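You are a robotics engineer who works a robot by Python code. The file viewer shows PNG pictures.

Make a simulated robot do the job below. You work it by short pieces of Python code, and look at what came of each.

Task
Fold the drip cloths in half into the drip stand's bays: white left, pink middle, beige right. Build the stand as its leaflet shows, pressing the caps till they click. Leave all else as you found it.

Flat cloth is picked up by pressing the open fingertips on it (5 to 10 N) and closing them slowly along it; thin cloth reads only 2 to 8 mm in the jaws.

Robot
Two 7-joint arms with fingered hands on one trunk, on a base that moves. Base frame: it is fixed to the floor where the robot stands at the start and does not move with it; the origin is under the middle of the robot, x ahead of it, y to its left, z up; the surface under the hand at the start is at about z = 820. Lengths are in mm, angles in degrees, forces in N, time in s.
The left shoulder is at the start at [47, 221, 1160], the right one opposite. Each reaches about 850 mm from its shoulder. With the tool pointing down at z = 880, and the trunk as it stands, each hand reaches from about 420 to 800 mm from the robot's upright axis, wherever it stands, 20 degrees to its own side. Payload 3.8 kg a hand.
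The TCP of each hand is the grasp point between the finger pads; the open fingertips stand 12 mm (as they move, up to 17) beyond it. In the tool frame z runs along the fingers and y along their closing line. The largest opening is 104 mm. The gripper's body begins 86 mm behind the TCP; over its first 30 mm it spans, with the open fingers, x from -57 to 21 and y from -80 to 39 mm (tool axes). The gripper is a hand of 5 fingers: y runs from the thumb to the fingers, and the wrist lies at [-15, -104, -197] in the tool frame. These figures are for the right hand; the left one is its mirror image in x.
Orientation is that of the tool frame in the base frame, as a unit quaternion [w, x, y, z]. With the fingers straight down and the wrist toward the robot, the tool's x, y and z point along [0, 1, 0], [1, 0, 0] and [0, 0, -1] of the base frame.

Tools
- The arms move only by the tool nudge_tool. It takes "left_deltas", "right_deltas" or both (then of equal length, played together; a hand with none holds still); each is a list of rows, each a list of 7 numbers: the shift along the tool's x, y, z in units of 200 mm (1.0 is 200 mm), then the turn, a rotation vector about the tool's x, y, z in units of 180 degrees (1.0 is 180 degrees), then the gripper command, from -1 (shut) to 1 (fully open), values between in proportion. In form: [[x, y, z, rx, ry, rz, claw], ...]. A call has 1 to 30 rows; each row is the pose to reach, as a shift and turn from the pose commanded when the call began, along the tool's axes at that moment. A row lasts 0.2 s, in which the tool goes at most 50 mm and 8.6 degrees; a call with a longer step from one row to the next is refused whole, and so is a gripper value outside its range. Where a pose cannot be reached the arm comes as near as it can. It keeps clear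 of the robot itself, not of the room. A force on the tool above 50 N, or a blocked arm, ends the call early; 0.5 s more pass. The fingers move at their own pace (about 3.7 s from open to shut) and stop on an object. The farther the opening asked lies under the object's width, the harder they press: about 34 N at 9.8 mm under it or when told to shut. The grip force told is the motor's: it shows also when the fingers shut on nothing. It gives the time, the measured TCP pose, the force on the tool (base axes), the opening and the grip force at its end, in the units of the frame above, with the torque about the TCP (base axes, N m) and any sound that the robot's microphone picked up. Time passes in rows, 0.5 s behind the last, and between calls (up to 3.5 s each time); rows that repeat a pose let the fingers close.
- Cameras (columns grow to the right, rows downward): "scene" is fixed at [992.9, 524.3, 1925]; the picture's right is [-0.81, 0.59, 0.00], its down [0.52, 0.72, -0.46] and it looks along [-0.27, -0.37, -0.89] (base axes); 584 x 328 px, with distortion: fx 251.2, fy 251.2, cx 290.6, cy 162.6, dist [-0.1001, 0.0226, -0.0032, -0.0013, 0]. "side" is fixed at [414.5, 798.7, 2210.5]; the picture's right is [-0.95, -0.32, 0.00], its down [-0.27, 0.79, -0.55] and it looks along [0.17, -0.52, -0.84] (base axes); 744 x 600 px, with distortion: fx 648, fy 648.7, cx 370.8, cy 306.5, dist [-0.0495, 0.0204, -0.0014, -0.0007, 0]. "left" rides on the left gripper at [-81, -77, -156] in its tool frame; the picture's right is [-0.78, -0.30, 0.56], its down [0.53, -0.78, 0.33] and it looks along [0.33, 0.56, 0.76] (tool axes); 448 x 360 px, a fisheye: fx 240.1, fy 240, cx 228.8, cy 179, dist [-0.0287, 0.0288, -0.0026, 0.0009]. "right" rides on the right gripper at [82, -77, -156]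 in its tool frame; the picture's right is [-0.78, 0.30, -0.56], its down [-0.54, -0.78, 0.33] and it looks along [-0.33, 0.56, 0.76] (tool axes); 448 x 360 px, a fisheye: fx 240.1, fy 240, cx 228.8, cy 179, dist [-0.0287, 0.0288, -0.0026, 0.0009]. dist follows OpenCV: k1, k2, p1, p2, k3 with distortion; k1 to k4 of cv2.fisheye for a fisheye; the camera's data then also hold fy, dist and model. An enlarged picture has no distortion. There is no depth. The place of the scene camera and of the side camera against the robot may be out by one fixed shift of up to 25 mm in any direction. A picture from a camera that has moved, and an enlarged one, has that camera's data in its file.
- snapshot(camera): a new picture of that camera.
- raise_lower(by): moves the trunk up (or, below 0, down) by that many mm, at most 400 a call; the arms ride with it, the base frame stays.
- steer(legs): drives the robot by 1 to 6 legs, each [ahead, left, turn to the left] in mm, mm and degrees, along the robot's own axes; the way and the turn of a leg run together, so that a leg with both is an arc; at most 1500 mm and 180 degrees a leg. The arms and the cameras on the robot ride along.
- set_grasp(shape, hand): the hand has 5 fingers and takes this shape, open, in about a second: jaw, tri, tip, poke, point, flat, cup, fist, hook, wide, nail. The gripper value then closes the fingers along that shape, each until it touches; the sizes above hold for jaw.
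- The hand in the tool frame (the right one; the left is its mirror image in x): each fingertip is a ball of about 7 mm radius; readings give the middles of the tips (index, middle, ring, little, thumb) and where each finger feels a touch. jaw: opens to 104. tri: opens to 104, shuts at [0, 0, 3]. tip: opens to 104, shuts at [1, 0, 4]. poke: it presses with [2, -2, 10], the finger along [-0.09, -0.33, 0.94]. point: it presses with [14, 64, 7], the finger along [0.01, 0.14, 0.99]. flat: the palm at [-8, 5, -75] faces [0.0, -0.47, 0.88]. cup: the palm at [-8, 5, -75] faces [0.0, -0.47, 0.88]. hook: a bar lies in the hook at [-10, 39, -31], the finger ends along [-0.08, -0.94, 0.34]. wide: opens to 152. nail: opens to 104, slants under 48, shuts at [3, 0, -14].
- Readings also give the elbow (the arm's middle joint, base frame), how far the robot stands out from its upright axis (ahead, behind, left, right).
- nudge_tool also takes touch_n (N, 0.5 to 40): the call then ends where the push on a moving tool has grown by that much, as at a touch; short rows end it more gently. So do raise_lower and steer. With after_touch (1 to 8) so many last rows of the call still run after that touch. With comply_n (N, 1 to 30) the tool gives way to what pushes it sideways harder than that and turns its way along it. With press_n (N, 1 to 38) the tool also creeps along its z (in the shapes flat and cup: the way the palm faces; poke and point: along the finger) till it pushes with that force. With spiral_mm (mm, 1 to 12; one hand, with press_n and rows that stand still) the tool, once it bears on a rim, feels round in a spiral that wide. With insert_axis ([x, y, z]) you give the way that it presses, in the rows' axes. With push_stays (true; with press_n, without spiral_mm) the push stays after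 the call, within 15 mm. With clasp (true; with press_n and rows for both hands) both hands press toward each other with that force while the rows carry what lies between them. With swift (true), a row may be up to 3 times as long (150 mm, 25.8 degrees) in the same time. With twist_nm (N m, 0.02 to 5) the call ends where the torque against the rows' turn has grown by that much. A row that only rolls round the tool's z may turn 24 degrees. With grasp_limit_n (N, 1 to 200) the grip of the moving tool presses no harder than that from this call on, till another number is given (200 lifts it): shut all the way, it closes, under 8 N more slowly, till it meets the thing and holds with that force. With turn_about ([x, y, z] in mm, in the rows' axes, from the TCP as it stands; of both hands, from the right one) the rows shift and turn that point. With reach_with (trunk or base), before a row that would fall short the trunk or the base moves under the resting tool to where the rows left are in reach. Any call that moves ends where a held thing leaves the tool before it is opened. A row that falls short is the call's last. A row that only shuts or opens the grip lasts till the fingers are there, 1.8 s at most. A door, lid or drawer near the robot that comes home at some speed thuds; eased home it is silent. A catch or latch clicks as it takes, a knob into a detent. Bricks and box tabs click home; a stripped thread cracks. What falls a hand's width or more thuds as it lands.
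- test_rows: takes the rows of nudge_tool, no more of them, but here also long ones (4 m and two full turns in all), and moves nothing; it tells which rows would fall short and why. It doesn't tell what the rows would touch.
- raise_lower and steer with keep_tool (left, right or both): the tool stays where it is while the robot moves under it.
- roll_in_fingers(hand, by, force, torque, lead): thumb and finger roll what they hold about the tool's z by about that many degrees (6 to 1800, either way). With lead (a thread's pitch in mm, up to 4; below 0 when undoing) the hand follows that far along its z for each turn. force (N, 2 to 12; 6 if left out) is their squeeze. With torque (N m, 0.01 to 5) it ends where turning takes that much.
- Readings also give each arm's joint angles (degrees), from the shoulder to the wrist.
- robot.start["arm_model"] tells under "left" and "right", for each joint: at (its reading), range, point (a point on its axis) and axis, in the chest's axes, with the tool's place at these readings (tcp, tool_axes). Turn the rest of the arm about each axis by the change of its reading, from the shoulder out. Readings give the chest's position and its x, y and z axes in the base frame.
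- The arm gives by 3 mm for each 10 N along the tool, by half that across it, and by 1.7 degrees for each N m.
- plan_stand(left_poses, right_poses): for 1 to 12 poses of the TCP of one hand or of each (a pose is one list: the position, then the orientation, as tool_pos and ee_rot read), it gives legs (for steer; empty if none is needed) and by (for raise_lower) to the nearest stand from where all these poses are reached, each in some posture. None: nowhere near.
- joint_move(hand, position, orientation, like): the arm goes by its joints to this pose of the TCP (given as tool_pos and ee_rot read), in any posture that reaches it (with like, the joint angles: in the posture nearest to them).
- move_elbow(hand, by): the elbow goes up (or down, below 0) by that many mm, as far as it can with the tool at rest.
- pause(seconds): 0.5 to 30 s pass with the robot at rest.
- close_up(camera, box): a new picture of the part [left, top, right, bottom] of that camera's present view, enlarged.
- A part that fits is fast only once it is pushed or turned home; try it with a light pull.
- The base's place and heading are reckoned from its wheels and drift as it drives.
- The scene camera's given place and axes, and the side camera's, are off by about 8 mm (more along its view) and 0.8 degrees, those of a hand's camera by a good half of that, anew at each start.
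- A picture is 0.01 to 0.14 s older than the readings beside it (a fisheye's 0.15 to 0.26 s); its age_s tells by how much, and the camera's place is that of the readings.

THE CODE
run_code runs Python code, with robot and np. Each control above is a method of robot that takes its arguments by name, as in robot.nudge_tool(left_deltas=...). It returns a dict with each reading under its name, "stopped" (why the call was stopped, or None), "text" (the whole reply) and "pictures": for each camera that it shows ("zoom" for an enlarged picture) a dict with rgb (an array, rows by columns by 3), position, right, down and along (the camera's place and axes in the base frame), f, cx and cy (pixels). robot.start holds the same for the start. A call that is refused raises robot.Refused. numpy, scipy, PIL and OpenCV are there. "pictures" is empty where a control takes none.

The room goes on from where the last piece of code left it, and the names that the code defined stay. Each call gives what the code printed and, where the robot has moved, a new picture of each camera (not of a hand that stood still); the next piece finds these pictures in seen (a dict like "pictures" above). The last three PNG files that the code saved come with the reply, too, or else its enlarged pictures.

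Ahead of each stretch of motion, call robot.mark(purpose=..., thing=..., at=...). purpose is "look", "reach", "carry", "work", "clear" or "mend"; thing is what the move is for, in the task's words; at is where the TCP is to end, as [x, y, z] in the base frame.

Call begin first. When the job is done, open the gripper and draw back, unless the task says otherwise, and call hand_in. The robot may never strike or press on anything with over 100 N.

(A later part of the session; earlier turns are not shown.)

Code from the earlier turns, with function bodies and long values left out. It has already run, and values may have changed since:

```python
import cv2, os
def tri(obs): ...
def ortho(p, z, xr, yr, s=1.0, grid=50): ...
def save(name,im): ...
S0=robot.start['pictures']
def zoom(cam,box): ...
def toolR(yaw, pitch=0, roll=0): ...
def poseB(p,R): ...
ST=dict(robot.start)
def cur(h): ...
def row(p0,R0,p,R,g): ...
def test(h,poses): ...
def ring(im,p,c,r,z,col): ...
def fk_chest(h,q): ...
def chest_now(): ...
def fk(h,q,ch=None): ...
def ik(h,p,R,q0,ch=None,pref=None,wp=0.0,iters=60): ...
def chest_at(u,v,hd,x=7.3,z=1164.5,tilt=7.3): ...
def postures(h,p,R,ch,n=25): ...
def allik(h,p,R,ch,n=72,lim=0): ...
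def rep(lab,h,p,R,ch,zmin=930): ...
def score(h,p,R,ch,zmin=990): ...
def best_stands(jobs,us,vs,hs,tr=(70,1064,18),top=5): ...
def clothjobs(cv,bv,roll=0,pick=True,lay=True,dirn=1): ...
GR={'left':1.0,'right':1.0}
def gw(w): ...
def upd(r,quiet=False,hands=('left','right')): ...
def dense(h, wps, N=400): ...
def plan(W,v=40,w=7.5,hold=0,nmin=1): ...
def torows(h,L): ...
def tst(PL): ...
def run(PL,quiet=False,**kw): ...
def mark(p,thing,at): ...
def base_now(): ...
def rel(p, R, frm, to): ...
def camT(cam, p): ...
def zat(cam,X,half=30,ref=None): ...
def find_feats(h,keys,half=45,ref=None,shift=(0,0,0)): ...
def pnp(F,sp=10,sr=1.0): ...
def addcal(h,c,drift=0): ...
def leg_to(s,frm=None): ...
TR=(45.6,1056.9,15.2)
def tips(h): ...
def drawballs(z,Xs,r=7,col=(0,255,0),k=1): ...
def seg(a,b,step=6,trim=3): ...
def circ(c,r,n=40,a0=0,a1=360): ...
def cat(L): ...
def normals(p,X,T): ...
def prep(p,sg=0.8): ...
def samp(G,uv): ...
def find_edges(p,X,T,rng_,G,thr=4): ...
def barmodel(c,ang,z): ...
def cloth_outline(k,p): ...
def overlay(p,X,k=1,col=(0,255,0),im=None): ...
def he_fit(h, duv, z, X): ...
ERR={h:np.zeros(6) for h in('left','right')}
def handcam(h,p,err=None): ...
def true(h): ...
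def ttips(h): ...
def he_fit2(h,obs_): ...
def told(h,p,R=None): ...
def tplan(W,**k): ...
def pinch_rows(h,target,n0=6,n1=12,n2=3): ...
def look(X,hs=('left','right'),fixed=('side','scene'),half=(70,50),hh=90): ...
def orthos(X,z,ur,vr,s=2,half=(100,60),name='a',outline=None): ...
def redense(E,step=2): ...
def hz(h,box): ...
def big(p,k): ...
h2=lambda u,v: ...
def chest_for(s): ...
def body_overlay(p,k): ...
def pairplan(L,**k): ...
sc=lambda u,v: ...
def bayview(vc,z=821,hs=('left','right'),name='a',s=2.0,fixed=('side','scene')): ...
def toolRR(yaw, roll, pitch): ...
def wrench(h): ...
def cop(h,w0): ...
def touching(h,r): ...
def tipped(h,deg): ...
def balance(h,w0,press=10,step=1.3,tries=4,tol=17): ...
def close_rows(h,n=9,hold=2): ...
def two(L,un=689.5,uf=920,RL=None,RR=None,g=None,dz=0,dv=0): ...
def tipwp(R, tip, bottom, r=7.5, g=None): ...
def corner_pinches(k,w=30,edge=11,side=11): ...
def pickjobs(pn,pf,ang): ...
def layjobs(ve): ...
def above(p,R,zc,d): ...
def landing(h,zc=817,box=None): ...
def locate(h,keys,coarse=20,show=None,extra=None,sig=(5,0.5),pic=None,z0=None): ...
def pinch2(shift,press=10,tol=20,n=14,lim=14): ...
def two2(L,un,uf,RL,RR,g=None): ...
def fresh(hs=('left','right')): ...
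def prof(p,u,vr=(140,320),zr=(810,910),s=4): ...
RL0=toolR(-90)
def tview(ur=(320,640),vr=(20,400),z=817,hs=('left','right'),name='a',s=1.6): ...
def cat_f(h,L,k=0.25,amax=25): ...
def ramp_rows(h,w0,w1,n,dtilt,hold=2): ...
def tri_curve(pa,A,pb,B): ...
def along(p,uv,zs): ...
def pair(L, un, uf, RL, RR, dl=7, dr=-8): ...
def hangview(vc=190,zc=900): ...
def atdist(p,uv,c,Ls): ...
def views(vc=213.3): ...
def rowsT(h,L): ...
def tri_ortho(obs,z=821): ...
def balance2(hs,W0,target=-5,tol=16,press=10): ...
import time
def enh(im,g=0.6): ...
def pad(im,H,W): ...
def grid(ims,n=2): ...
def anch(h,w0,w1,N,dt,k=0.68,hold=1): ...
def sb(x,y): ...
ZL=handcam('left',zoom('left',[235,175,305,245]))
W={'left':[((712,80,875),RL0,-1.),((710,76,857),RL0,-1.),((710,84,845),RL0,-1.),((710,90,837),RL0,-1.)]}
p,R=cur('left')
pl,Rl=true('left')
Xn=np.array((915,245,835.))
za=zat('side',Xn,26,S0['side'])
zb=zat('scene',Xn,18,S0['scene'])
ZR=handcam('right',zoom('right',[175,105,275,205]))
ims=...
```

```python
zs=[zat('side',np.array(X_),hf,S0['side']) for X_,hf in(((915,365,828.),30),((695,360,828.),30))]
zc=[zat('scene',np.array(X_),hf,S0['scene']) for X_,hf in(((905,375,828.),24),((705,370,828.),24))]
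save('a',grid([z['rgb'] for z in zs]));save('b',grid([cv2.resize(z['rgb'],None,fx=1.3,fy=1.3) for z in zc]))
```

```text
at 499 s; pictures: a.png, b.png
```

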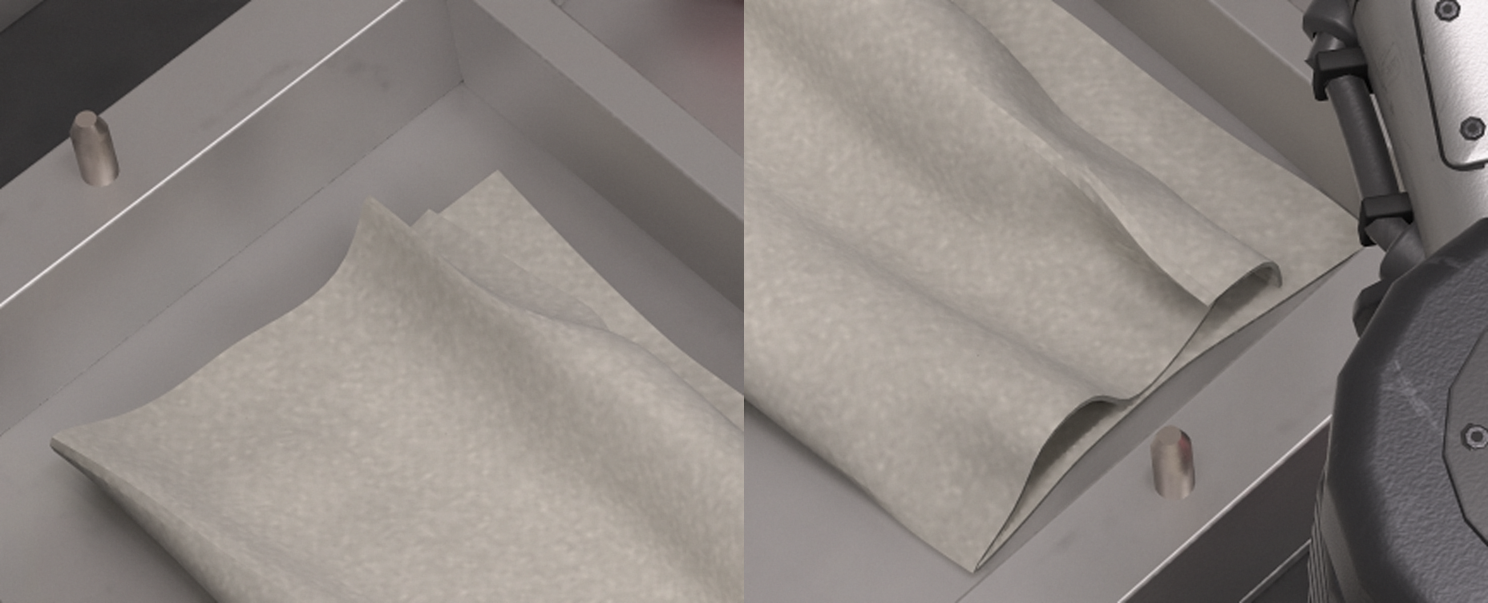

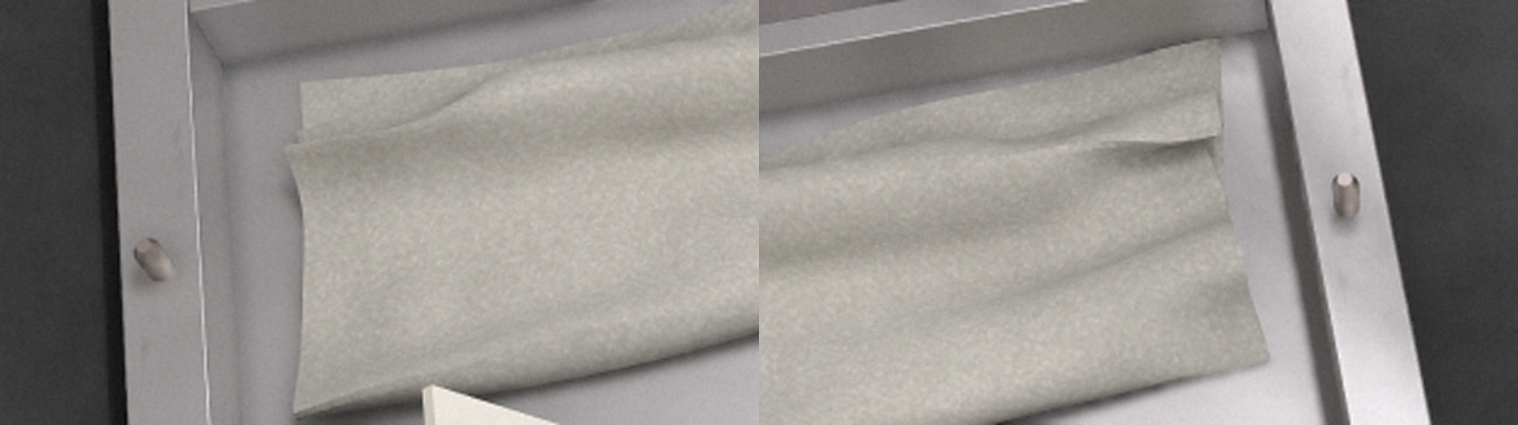

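```python
k=ZR['rgb'].shape[0]/603
print('kink',tri([(za,(240,210)),(ZR,((1172-744)*k,294*k)),(zb,(410/2,348/2))]))
A_=[(240,211),(275,232),(330,268),(385,298),(430,328),(480,353),(540,382),(600,425),(660,475),(720,545)]
B_=[(x/2,y/2) for x,y in [(410,348),(480,335),(560,305),(640,287),(720,265),(800,238),(900,218),(1000,213),(1100,218),(1165,225)]]
C_=[((x-744)*k,y*k) for x,y in [(1172,294),(1120,260),(1040,218),(975,197),(930,170),(880,130),(830,85),(790,40)]]
def tri_lines(pa,A_,pb,B_):
    B_=np.array(B_,float);t=np.r_[0,np.cumsum(np.linalg.norm(np.diff(B_,axis=0),axis=1))];tt=np.linspace(0,t[-1],300);Bd=np.c_[np.interp(tt,t,B_[:,0]),np.interp(tt,t,B_[:,1])]
    for a in A_:
        c=[tri([(pa,a),(pb,b)]) for b in Bd];X_,res=min(c,key=lambda x:x[1][0]);print(X_,round(res[0],1))
tri_lines(ZR,C_,zb,B_)
for yaw,pt,rl in((-75,0,25),(-70,0,20),(-60,10,15),(-80,0,28)):
    R=toolR(yaw,pt,rl);print(yaw,pt,rl,R[:,2].round(2).tolist());tst(tplan({'left':[((890,240,880),R,None),((895,272,834),R,None)]}))
```

```text
kink (array([940.9, 252.4, 848.9]), [np.float64(0.6763801559070991), np.float64(0.6907325214895799), np.float64(0.014987886784631354)])
[941.1 252.4 849.2] 0.3
[924.4 250.1 847.3] 0.0
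[900.9 244.7 843.7] 0.0
[885.3 239.6 839. ] 0.0
[872.9 236.7 838.1] 0.1
[858.1 235.8 837.5] 0.1
[843.9 236.7 836.4] 0.0
[831.7 238.9 836.1] 0.0
-75 0 25 [0.41, 0.11, -0.91]
test 9 rows: every row is in reach
-70 0 20 [0.32, 0.12, -0.94]
test 9 rows: every row is in reach
-60 10 15 [0.31, -0.02, -0.95]
test 9 rows: every row is in reach
-80 0 28 [0.46, 0.08, -0.88]
test 9 rows: every row is in reach
at 499 s; pictures: scene, side
```

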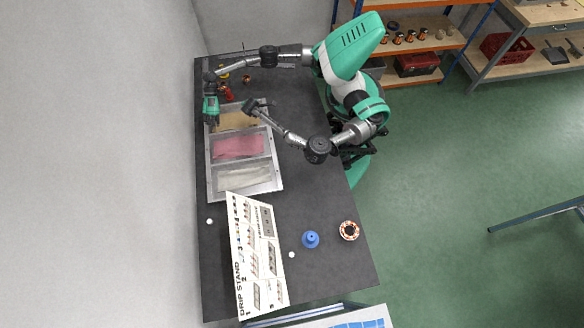

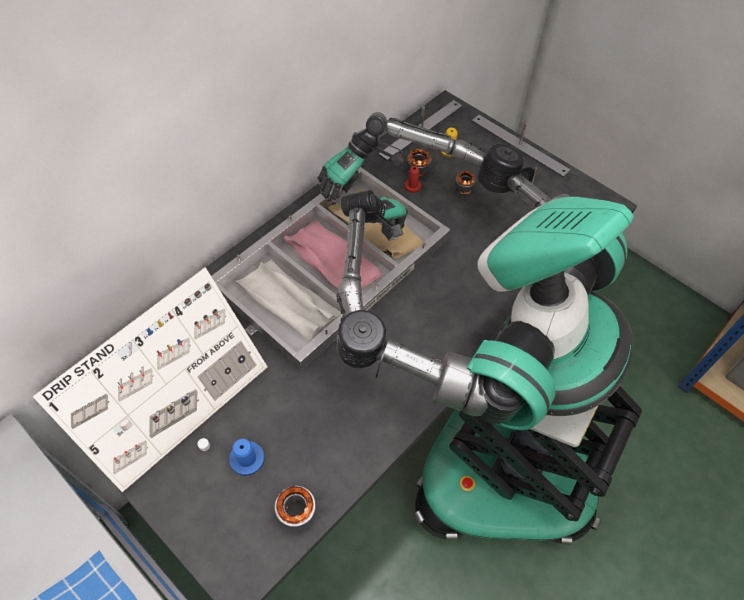

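```python
def bar_score(ch,src,dv,dyaw,yaws=range(-70,91,10)):
    best=(-99,None)
    for y in yaws:
        s=1e9
        for p,yy in(((*src,895),y),((804,dv,1005),y+dyaw),((804,dv,937),y+dyaw),((src[0]-(20 if src[0]>900 else 0),src[1],1000),y)):
            s=min(s,score('right',p,toolR(yy),ch,970))
            if s<best[0]: break
        if s>best[0]: best=(s,y)
    return best
t0=time.time()
bt=base_now()+[ERR['left'][0],ERR['left'][1],-0.9];print(bt)
res=[]
for (u,hd) in((172,10.8),(185,10),(200,5),(210,0),(200,-5),(185,-10)):
    for v in (83,120,160,200,240):
        ch=chest_at(u,v,hd,*TR)
        a=bar_score(ch,(966.5,-335.6),33,91.5);b=bar_score(ch,(706,-492.5),213,0);c=bar_score(ch,(576.5,-361.6),393.5,14.6)
        res.append((round(min(a[0],b[0],c[0])),u,v,hd,[(round(x[0]),x[1]) for x in(a,b,c)]))
for x in sorted(res,key=lambda x:-x[0])[:8]: print(x)
print(res[0],time.time()-t0)
```

```text
[175.4  83.4  10.8]
(7, 185, 120, 10, [(7, -30), (30, -10), (7, 20)])
(2, 172, 120, 10.8, [(2, -30), (31, -10), (4, 20)])
(2, 200, 120, 5, [(8, -30), (31, -10), (2, 30)])
(0, 185, 160, 10, [(0, -30), (29, -10), (19, 10)])
(0, 200, 160, 5, [(0, -30), (29, -10), (15, 30)])
(-2, 210, 160, 0, [(-2, -30), (32, -10), (7, 30)])
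(-19, 210, 120, 0, [(5, -30), (29, 0), (-19, 20)])
(-20, 172, 160, 10.8, [(-20, -30), (28, -20), (16, 10)])
(-21, 172, 83, 10.8, [(8, -30), (30, -10), (-21, 20)]) 1.066072940826416
at 499 s; pictures: none, as the robot has not moved
```

```python
def pt_score(h,ch,P,zs,yaws):
    return max((min(score(h,(P[0],P[1],z),toolR(y),ch,970) for z in zs),y) for y in yaws)
YR=range(-90,101,15);YL=range(-100,91,15)
res=[]
for (u,hd) in((183,10),(198,5),(208,0),(198,-5)):
    for v in (150,180,210,240):
        ch=chest_at(u,v,hd,*TR)
        o={'Aplace':pt_score('right',ch,(804,393),(937,1005),(61,)),'B':bar_score(ch,(706,-492.5),213,0),'C':bar_score(ch,(576.5,-361.6),33,14.6),
           'yel':pt_score('right',ch,(851,-330),(875,1000),YR),'med':pt_score('right',ch,(864,-203),(843,980),YR),'L':pt_score('right',ch,(804,393),(900,1030),YR),
           'blue':pt_score('left',ch,(559,725),(875,1000),YL),'big':pt_score('left',ch,(392,729),(845,990),YL),'R':pt_score('left',ch,(804,33),(900,1030),YL),
           'cap2':pt_score('left',ch,(649,772),(828,950),range(20,100,15)),'cap1':pt_score('right',ch,(366,-408),(828,950),YR)}
        res.append((round(min(x[0] for x in o.values())),u,v,hd,{k:(round(x[0]),x[1]) for k,x in o.items()}))
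for x in sorted(res,key=lambda x:-x[0])[:6]: print(x)
```

```text
(14, 198, 180, 5, {'Aplace': (14, 61), 'B': (29, -20), 'C': (22, -10), 'yel': (38, -30), 'med': (43, 15), 'L': (17, 30), 'blue': (23, -10), 'big': (16, 5), 'R': (15, -40), 'cap2': (28, 20), 'cap1': (19, -30)})
(12, 208, 210, 0, {'Aplace': (16, 61), 'B': (25, -40), 'C': (23, 0), 'yel': (29, -45), 'med': (43, -15), 'L': (18, 45), 'blue': (19, 5), 'big': (12, -10), 'R': (19, -40), 'cap2': (25, 20), 'cap1': (23, -30)})
(10, 208, 240, 0, {'Aplace': (24, 61), 'B': (21, -50), 'C': (24, -20), 'yel': (22, -45), 'med': (42, -15), 'L': (25, 45), 'blue': (21, -25), 'big': (10, -10), 'R': (12, -40), 'cap2': (22, 20), 'cap1': (24, -45)})
(10, 198, 240, -5, {'Aplace': (10, 61), 'B': (15, -50), 'C': (26, -20), 'yel': (11, -45), 'med': (34, -30), 'L': (14, 45), 'blue': (17, -10), 'big': (12, -10), 'R': (19, -40), 'cap2': (24, 20), 'cap1': (27, -30)})
(8, 183, 150, 10, {'Aplace': (10, 61), 'B': (29, -20), 'C': (22, 10), 'yel': (35, -15), 'med': (43, 15), 'L': (13, 30), 'blue': (29, -10), 'big': (18, 5), 'R': (8, -40), 'cap2': (46, 20), 'cap1': (16, -15)})
(8, 208, 180, 0, {'Aplace': (8, 61), 'B': (28, -20), 'C': (21, -10), 'yel': (36, -30), 'med': (46, 0), 'L': (11, 45), 'blue': (21, -10), 'big': (17, 5), 'R': (26, -40), 'cap2': (28, 20), 'cap1': (17, 0)})
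at 499 s; pictures: none, as the robot has not moved
```

```python
RPk=toolR(-80,0,26);RA=toolR(-30)
def gripP(P,R,h='right',x=-2.5): return np.array(P,float)-R[:,0]*(x if h=='right' else -x)
pA=gripP((966.5,-335.6,950),RA)
W={'left':[((740,130,920),toolR(-88,0,5),-1.),((830,195,905),toolR(-84,0,16),-1.),((905,232,868),RPk,-1.)],
   'right':[((895,0,955),toolR(62,2,-5),gw(20)),((925,-180,975),toolR(12),gw(26)),(pA,RA,gw(30))]}
PL=tplan(W,v=35,hold=1);ok=tst(PL)
print(tst(tplan({'left':[((905,232,868),RPk,-1.),((908,268,836),RPk,-1.)]})))
if ok:
    mark('reach','pink cloth',(905,232,868))
    r=run(PL)
    locate('left',['tray'],3);im=locate('right',['A','B','table'],6);save('a',im)
    print(np.round(ttips('left'),1).tolist())
    save('b',big(seen['left'],2))
```

```text
test 19 rows: every row is in reach
test 9 rows: every row is in reach
True
t 503.4 stopped None base [179.6  98.1] 11.7
  left [908.6 247.3 869.2] yaw -79.3 z [0.431, 0.074, -0.899] F [0.7 0.3 0.2] w 0.0 gf 2.7 q [103, 10, -85, 41, 111, -55, -77] el [ 497.  417. 1043.]
  right [ 969.8 -309.9  953.7] yaw -28.7 z [-0.003, 0.0, -1.0] F [ 8.3 -0.8  2.2] w 31.2 gf 0.0 q [116, 51, -89, 43, 68, -70, 34] el [ 548. -264. 1088.]
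left err [ -1.6 -18.5  -0.7] [-0.05, 0.12, -0.64] pts 203 / 245 med px 0.26 true [907.  228.8 868.5]
right err [-13.  -23.   -4.2] [0.14, 0.02, -1.26] pts 165 / 166 med px 0.21 true [ 956.8 -332.9  949.5]
[[903.3, 224.1, 862.0], [918.6, 228.3, 869.8], [932.9, 229.2, 880.2], [941.0, 229.4, 898.4], [907.8, 235.1, 866.9]]
at 503 s; pictures: scene, right, left, side, a.png, b.png
```

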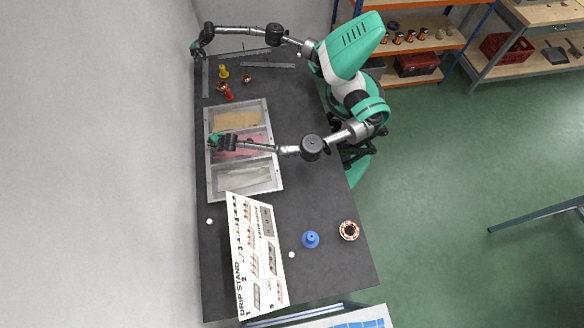

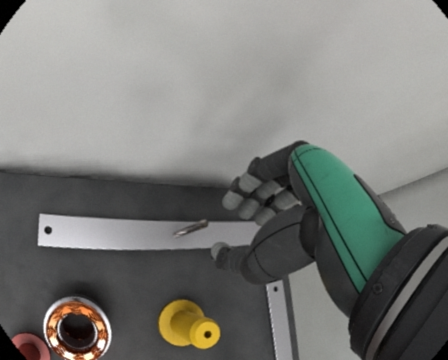

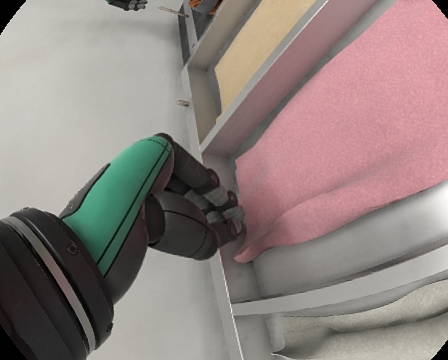

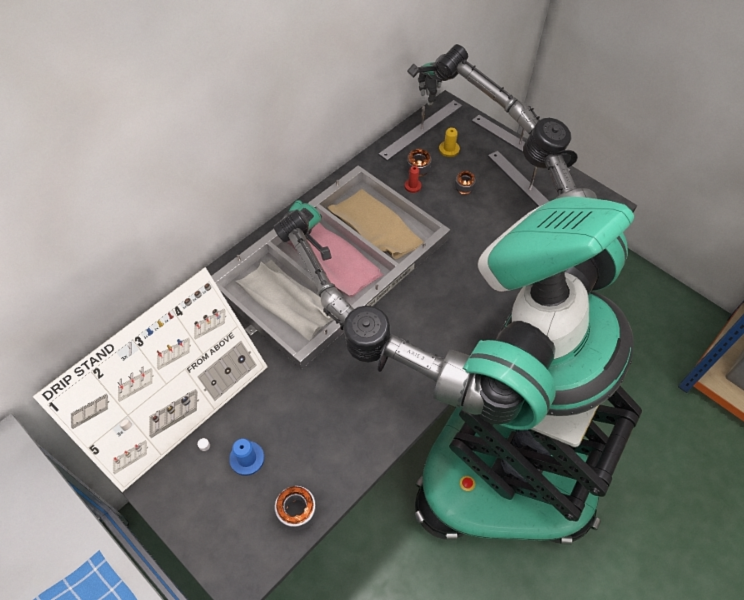

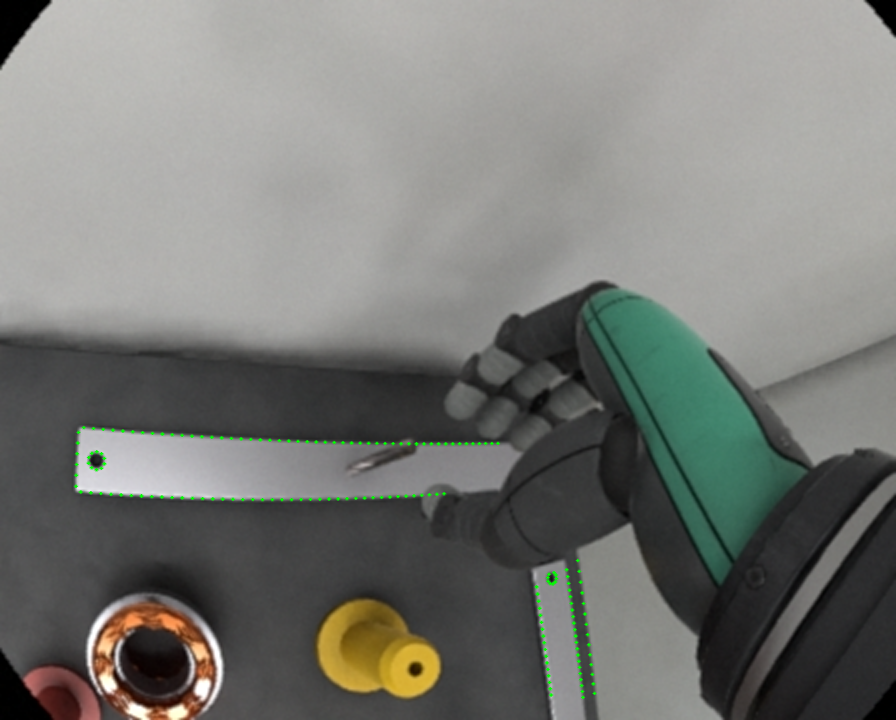

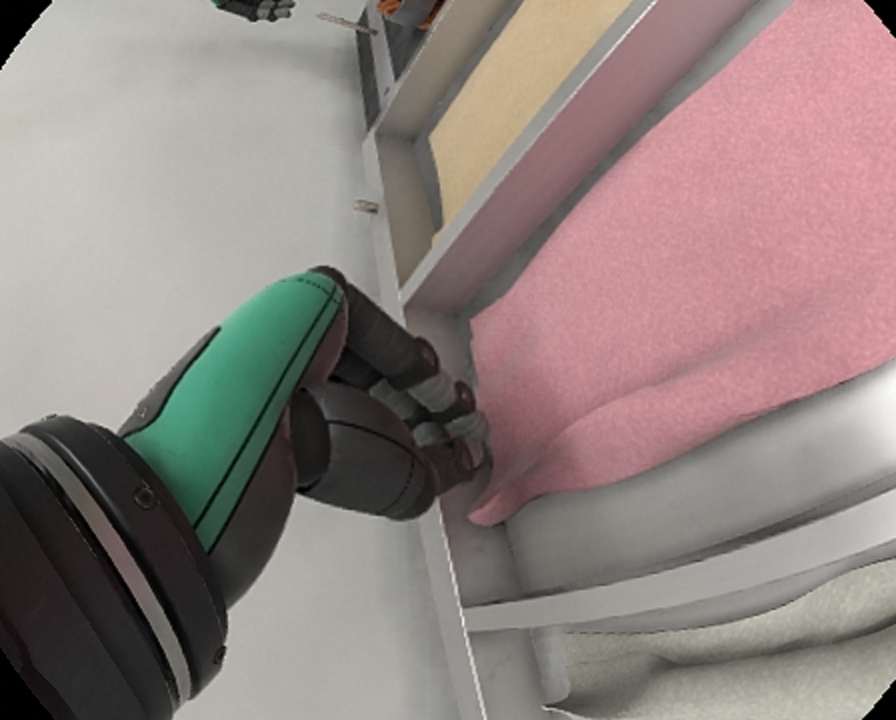

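```python
r=robot.pause(seconds=0.5);upd(r);print(r['text'][:1800])
print(np.round(ttips('right'),1).tolist())
```

```text
t 503.9 stopped None base [179.6  98.1] 11.7
  left [908.7 247.2 869.1] yaw -79.3 z [0.429, 0.073, -0.9] F [0.6 0.4 0.6] w 0.0 gf 3.0 q [103, 10, -85, 41, 111, -55, -77] el [ 497.  417. 1043.]
  right [ 969.9 -309.9  953.8] yaw -28.7 z [-0.001, -0.001, -1.0] F [ 8.4 -0.9  2.3] w 31.2 gf 0.1 q [116, 51, -89, 43, 68, -70, 34] el [ 548. -264. 1088.]
time: 503.9
left_tool_pos: [927.9, -160.5, 869.1]
left_ee_rot: [0.032, 0.967, -0.121, 0.221]
left_ft_force: [0.7, 0.1, 0.6]
left_mean force: [0.6, 0.08, 0.5]
left_wrist_torque: [-0.01, 0.04, -0.07]
left_grip_width: 0.0
left_gripper_force: 3.0
left_shape: jaw
left_fingertips: [[-6.8, 3.9, 3.9], [10.8, 2.5, 3.8], [28.2, 4.2, 0.6], [43.3, 5.6, -12.3], [1.1, -6.1, 2.2]]
left_joint angles: [103.4, 10.5, -84.7, 41.4, 111.0, -54.8, -77.1]
left_elbow: [627.0, 167.2, 1043.0]
right_tool_pos: [747.7, -691.2, 953.8]
right_ee_rot: [0.0, 0.95, 0.311, -0.001]
right_ft_force: [7.2, -4.4, 2.3]
right_mean force: [7.16, -4.3, 2.3]
right_wrist_torque: [0.68, 1.09, -0.12]
right_grip_width: 31.2
right_gripper_force: 0.1
right_shape: jaw
right_fingertips: [[5.9, 21.2, 4.1], [-10.6, 21.2, 4.5], [-28.3, 21.9, 0.1], [-43.3, 24.2, -11.6], [-0.1, -22.4, 1.8]]
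right_joint angles: [116.1, 51.4, -89.3, 43.4, 67.8, -70.1, 33.9]
right_elbow: [384.9, -471.2, 1088.0]
trunk travel left (down, up): [-138.0, 318.0]
robot x, y, heading: [204.2, 12.9, -13.3]
stands out: [790.0, 360.0, 360.0, 640.0]
chest position: [249.3, 2.9, 1058.8]
chest axes: [[0.94, -0.22, -0.2606], [0.2279, 0.9737, 0.0001], [0.2538, -0.0595, 0.9654]]
[[978.2, -338.4, 945.4], [970.0, -352.7, 945.0], [961.7, -368.4, 949.4], [956.3, -382.5, 961.1], [937.4, -321.8, 947.8]]
at 504 s; pictures: scene, side
```

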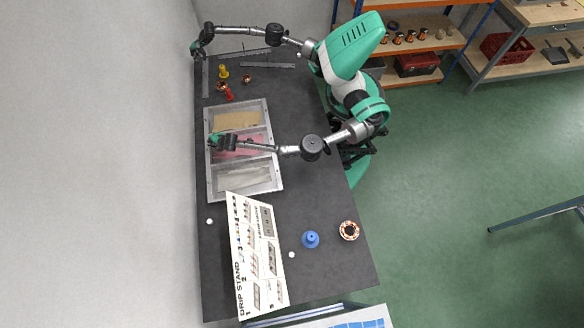

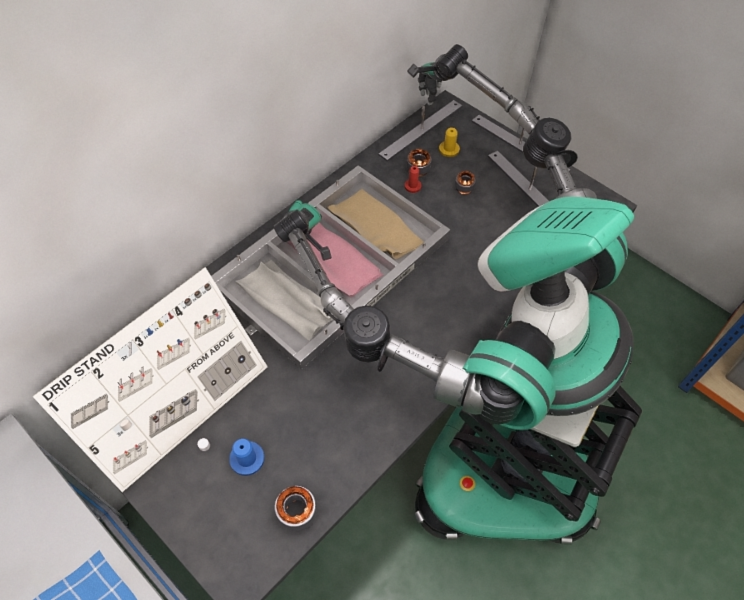

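```python
Xw=np.array((900,-300,1060.))
za=zat('side',Xw,62,S0['side']);zb=zat('scene',Xw,40,S0['scene'])
save('a',za['rgb']);save('b',cv2.resize(zb['rgb'],None,fx=1.8,fy=1.8))
save('c',big(zoom('left',[40,0,200,100]),2))
```

```text
at 504 s; pictures: a.png, b.png, c.png
```

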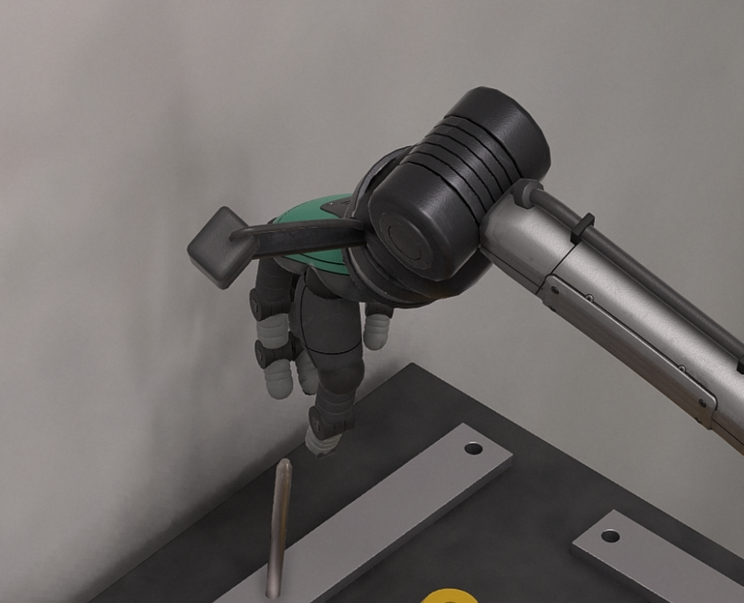

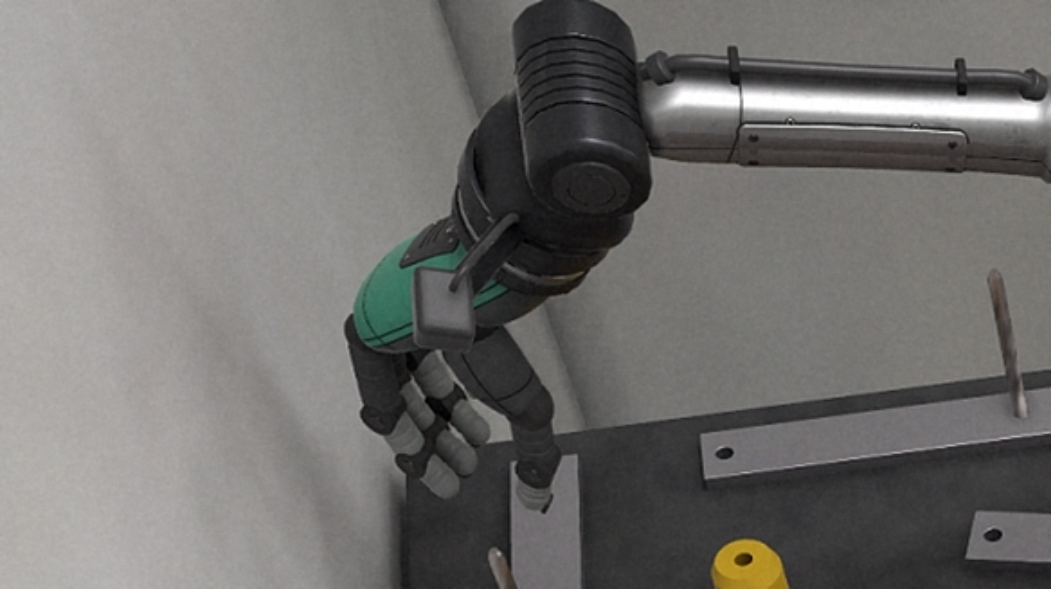

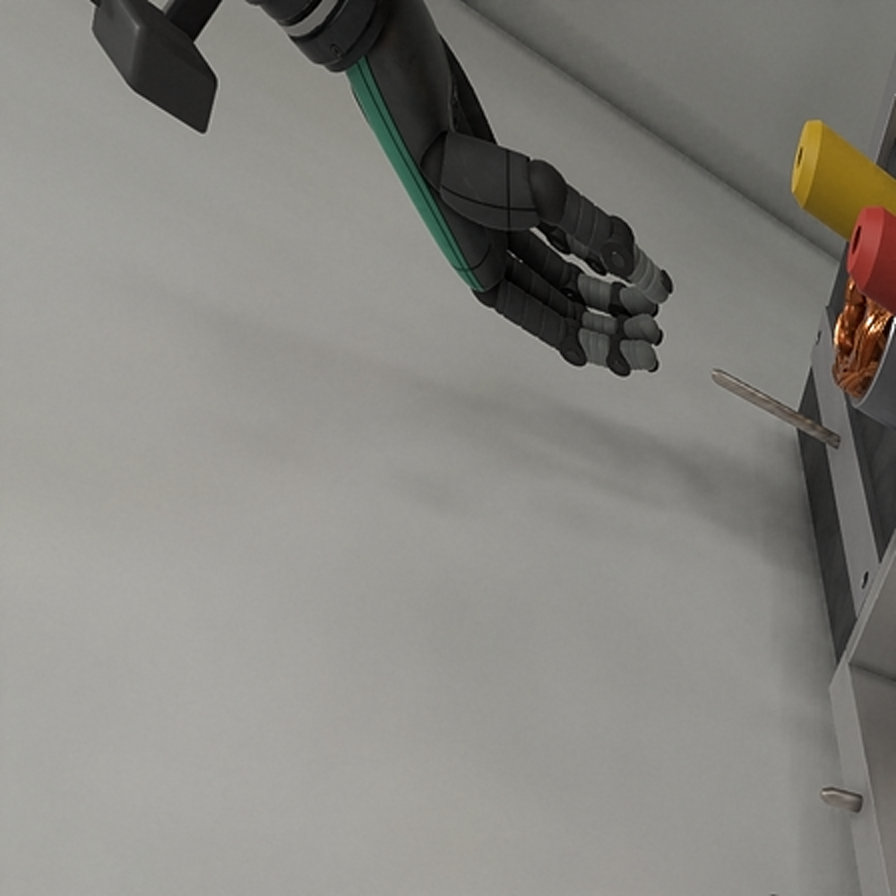

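```python
def biasT(h):
    p,R=cur(h);w=wrench(h);return np.r_[R.T@w[:3],R.T@w[3:]].round(2)
print(biasT('right'))
mark('work','pink cloth',(908,266,836))
W={'left':[((908,234,850),RPk,-1.),((908,250,843),RPk,-1.),((908,266,838),RPk,-1.)],
   'right':[(gripP((966.5,-335.6,932),RA),RA,None),(gripP((966.5,-335.6,915),RA),RA,None),(gripP((966.5,-335.6,897),RA),RA,None)]}
r=run(tplan(W,v=8,hold=1));print(biasT('right'))
p,R=cur('left');r=run({'left':[(p+[0,0,-k],R,-1.) for k in (1,2,3,4,5,6,7,8)]},touch_n=3.5)
print(np.round(ttips('left'),1).tolist())
im=locate('right',['A','B','table'],3)
ZR=handcam('right',zoom('right',[180,175,280,275]))
pin=np.vstack([circ((966.5,-335.6,z),4,12)[0] for z in (824,880,905)]);im2=drawballs(ZR,ttips('right')[[0,1,4]],k=2);overlay(ZR,pin,2,(255,0,0),im2)
save('a',im2);save('b',big(robot.snapshot(camera='left')['pictures']['left'],2))
```

```text
[ 3.2  7.8 -2.3  1.2 -0.5  0.1]
t 506.2 stopped None base [179.6  98.1] 11.7
  left [910.3 284.1 838.6] yaw -79.4 z [0.439, 0.078, -0.895] F [0.5 0.1 0.5] w 0.0 gf 6.2 q [100, 13, -82, 40, 111, -55, -83] el [ 493.  429. 1026.]
  right [ 981.4 -310.3  901.1] yaw -28.6 z [0.006, -0.003, -1.0] F [ 7.5 -0.8  2.2] w 31.2 gf 0.1 q [110, 50, -88, 41, 68, -64, 35] el [ 554. -259. 1067.]
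[ 2.9  7.  -2.2  1.1 -0.4  0.1]
t 508.3 stopped stopped in row 8 (left hand): the force on the tool changed by as much as was asked; the commanded pose now lies on the row's line, as far along as the tool got base [179.6  98.1] 11.7
  left [910.5 283.9 834.4] yaw -79.4 z [0.439, 0.078, -0.895] F [-0.5  0.1  1.9] w 0.0 gf 6.1 q [99, 13, -82, 40, 110, -54, -83] el [ 493.  428. 1023.]
[[905.7, 263.4, 827.1], [920.9, 264.8, 836.1], [933.9, 270.1, 845.1], [941.9, 268.8, 863.2], [910.5, 270.9, 831.7]]
right err [-13.5 -23.8  -3.4] [0.17, -0.07, -1.27] pts 161 / 161 med px 0.21 true [ 967.6 -334.2  897.7]
at 508 s; pictures: scene, right, left, side, a.png, b.png
```

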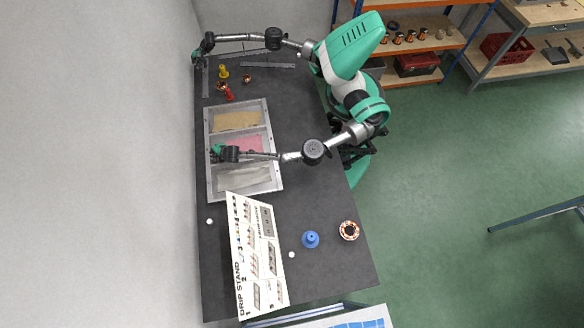

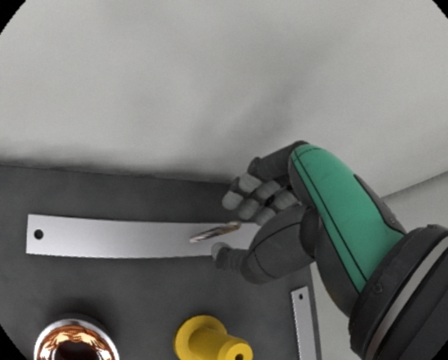

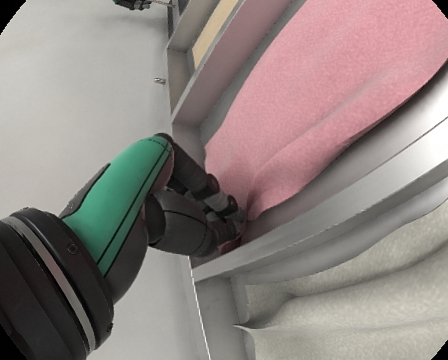

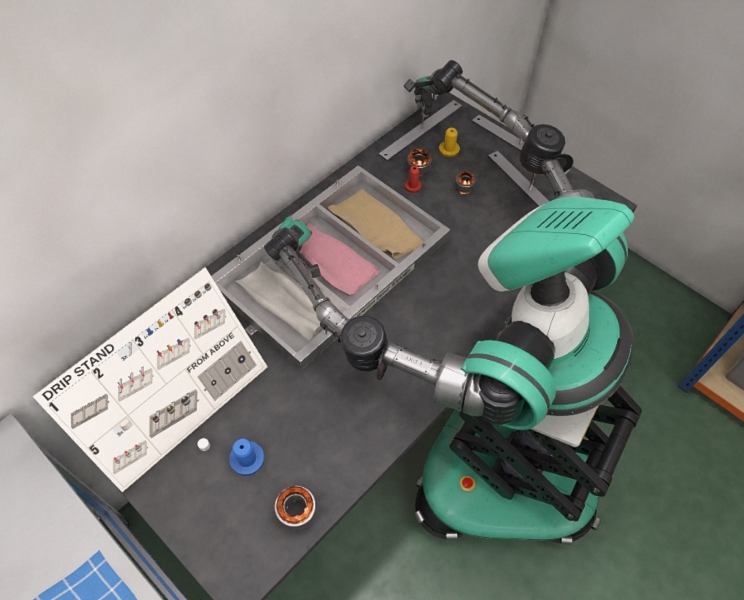

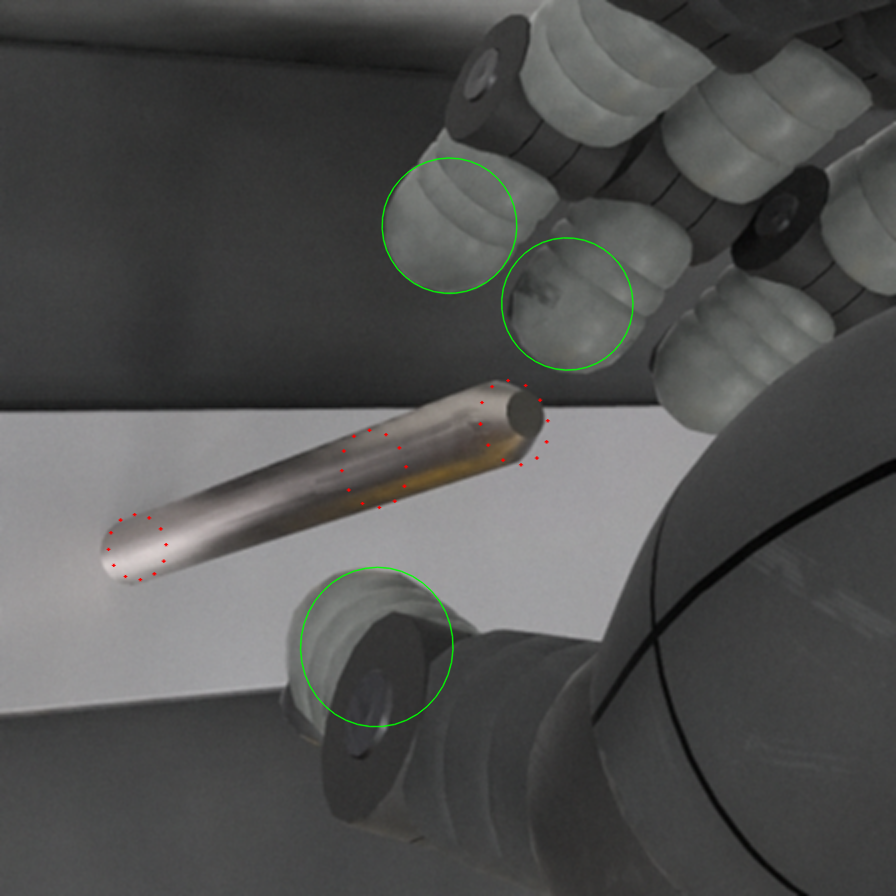

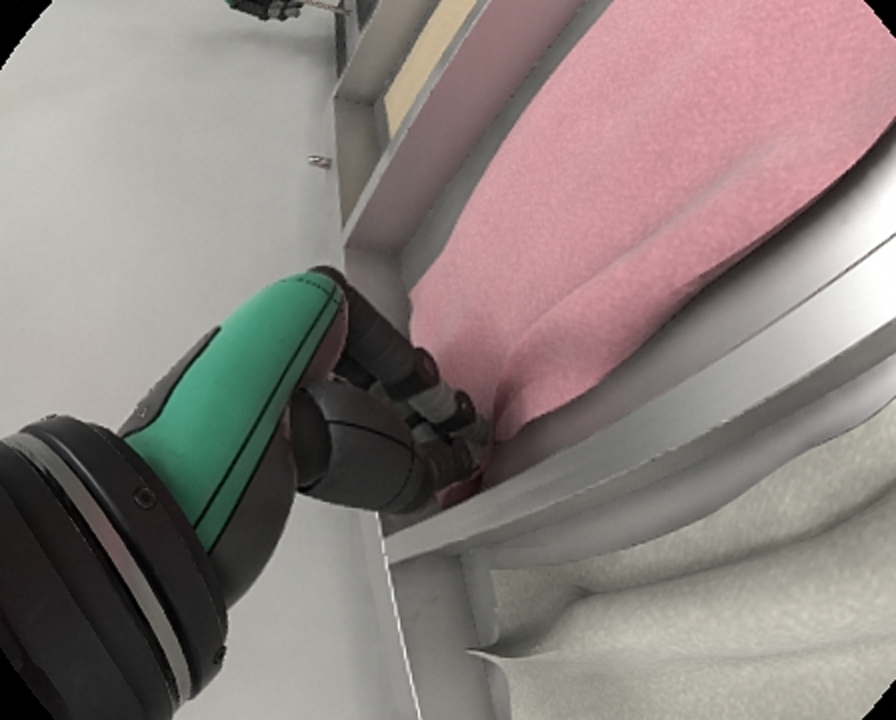

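```python
mark('reach','bar',(967.6,-334.2,897))
pl,Rl=true('left')
PLl=tplan({'left':[(pl+[-3,-2,30],Rl,-1.),((850,285,925),toolR(-70,0,18),gw(10)),((680,440,1000),toolR(-40,0,3),gw(45)),((500,590,1010),toolR(-15),gw(70))]},v=40)['left']
p0,R0=cur('right');N=len(PLl);print(N)
PLr=[(p0,R0,float(g)) for g in np.linspace(GR['right'],-1,9)[1:]];PLr+=[PLr[-1]]*(N-len(PLr))
PL={'left':PLl,'right':PLr};ok=tst(PL)
if ok:
    r=run(PL,grasp_limit_n=30);print(ST['right_fingertips'],ST.get('right_touch'),biasT('right'))
    ZR=handcam('right',zoom('right',[180,175,280,275]));im2=drawballs(ZR,ttips('right')[[0,1,4]],k=2);overlay(ZR,pin,2,(255,0,0),im2);save('a',im2)
    ims=[ortho(zat(cam,np.array((804,213,820.)),hf,S0[cam]),821,(620,990),(-80,500),1.3,20) for cam,hf in(('side',135),('scene',90))]
    save('b',grid(ims))
    za=zat('side',np.array((900,220,835.)),34,S0['side']);zb=zat('scene',np.array((900,220,835.)),24,S0['scene']);save('c',grid([za['rgb'],cv2.resize(zb['rgb'],None,fx=1.3,fy=1.3)]))
```

```text
16
test 16 rows: every row is in reach
t 512.1 stopped None base [179.6  98.1] 11.7
  left [ 500.8  606.9 1012.9] yaw -14.1 z [-0.002, 0.001, -1.0] F [-0.   0.3  0.2] w 73.7 gf 0.0 q [128, 102, -81, 111, 107, -85, -13] el [ 124.  611. 1040.]
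  right [ 981.1 -310.3  901.3] yaw -28.7 z [0.006, -0.003, -1.0] F [ 7.7 -0.8  2.6] w 0.0 gf 15.5 q [110, 50, -88, 42, 68, -64, 35] el [ 554. -259. 1067.]
  >> right_touch: [-, [-5.4, 15.3, -6.4], -, -, -]
[[9.7, 5.0, 3.4], [-10.7, 1.9, 2.6], [-27.8, 1.4, 1.5], [-41.9, 2.3, -12.1], [0.3, 5.2, -2.6]] [None, [-5.4, 15.3, -6.4], None, None, None] [ 3.   7.1 -2.5  1.2 -0.5  0.1]
at 512 s; pictures: scene, right, left, side, a.png, b.png, c.png
```

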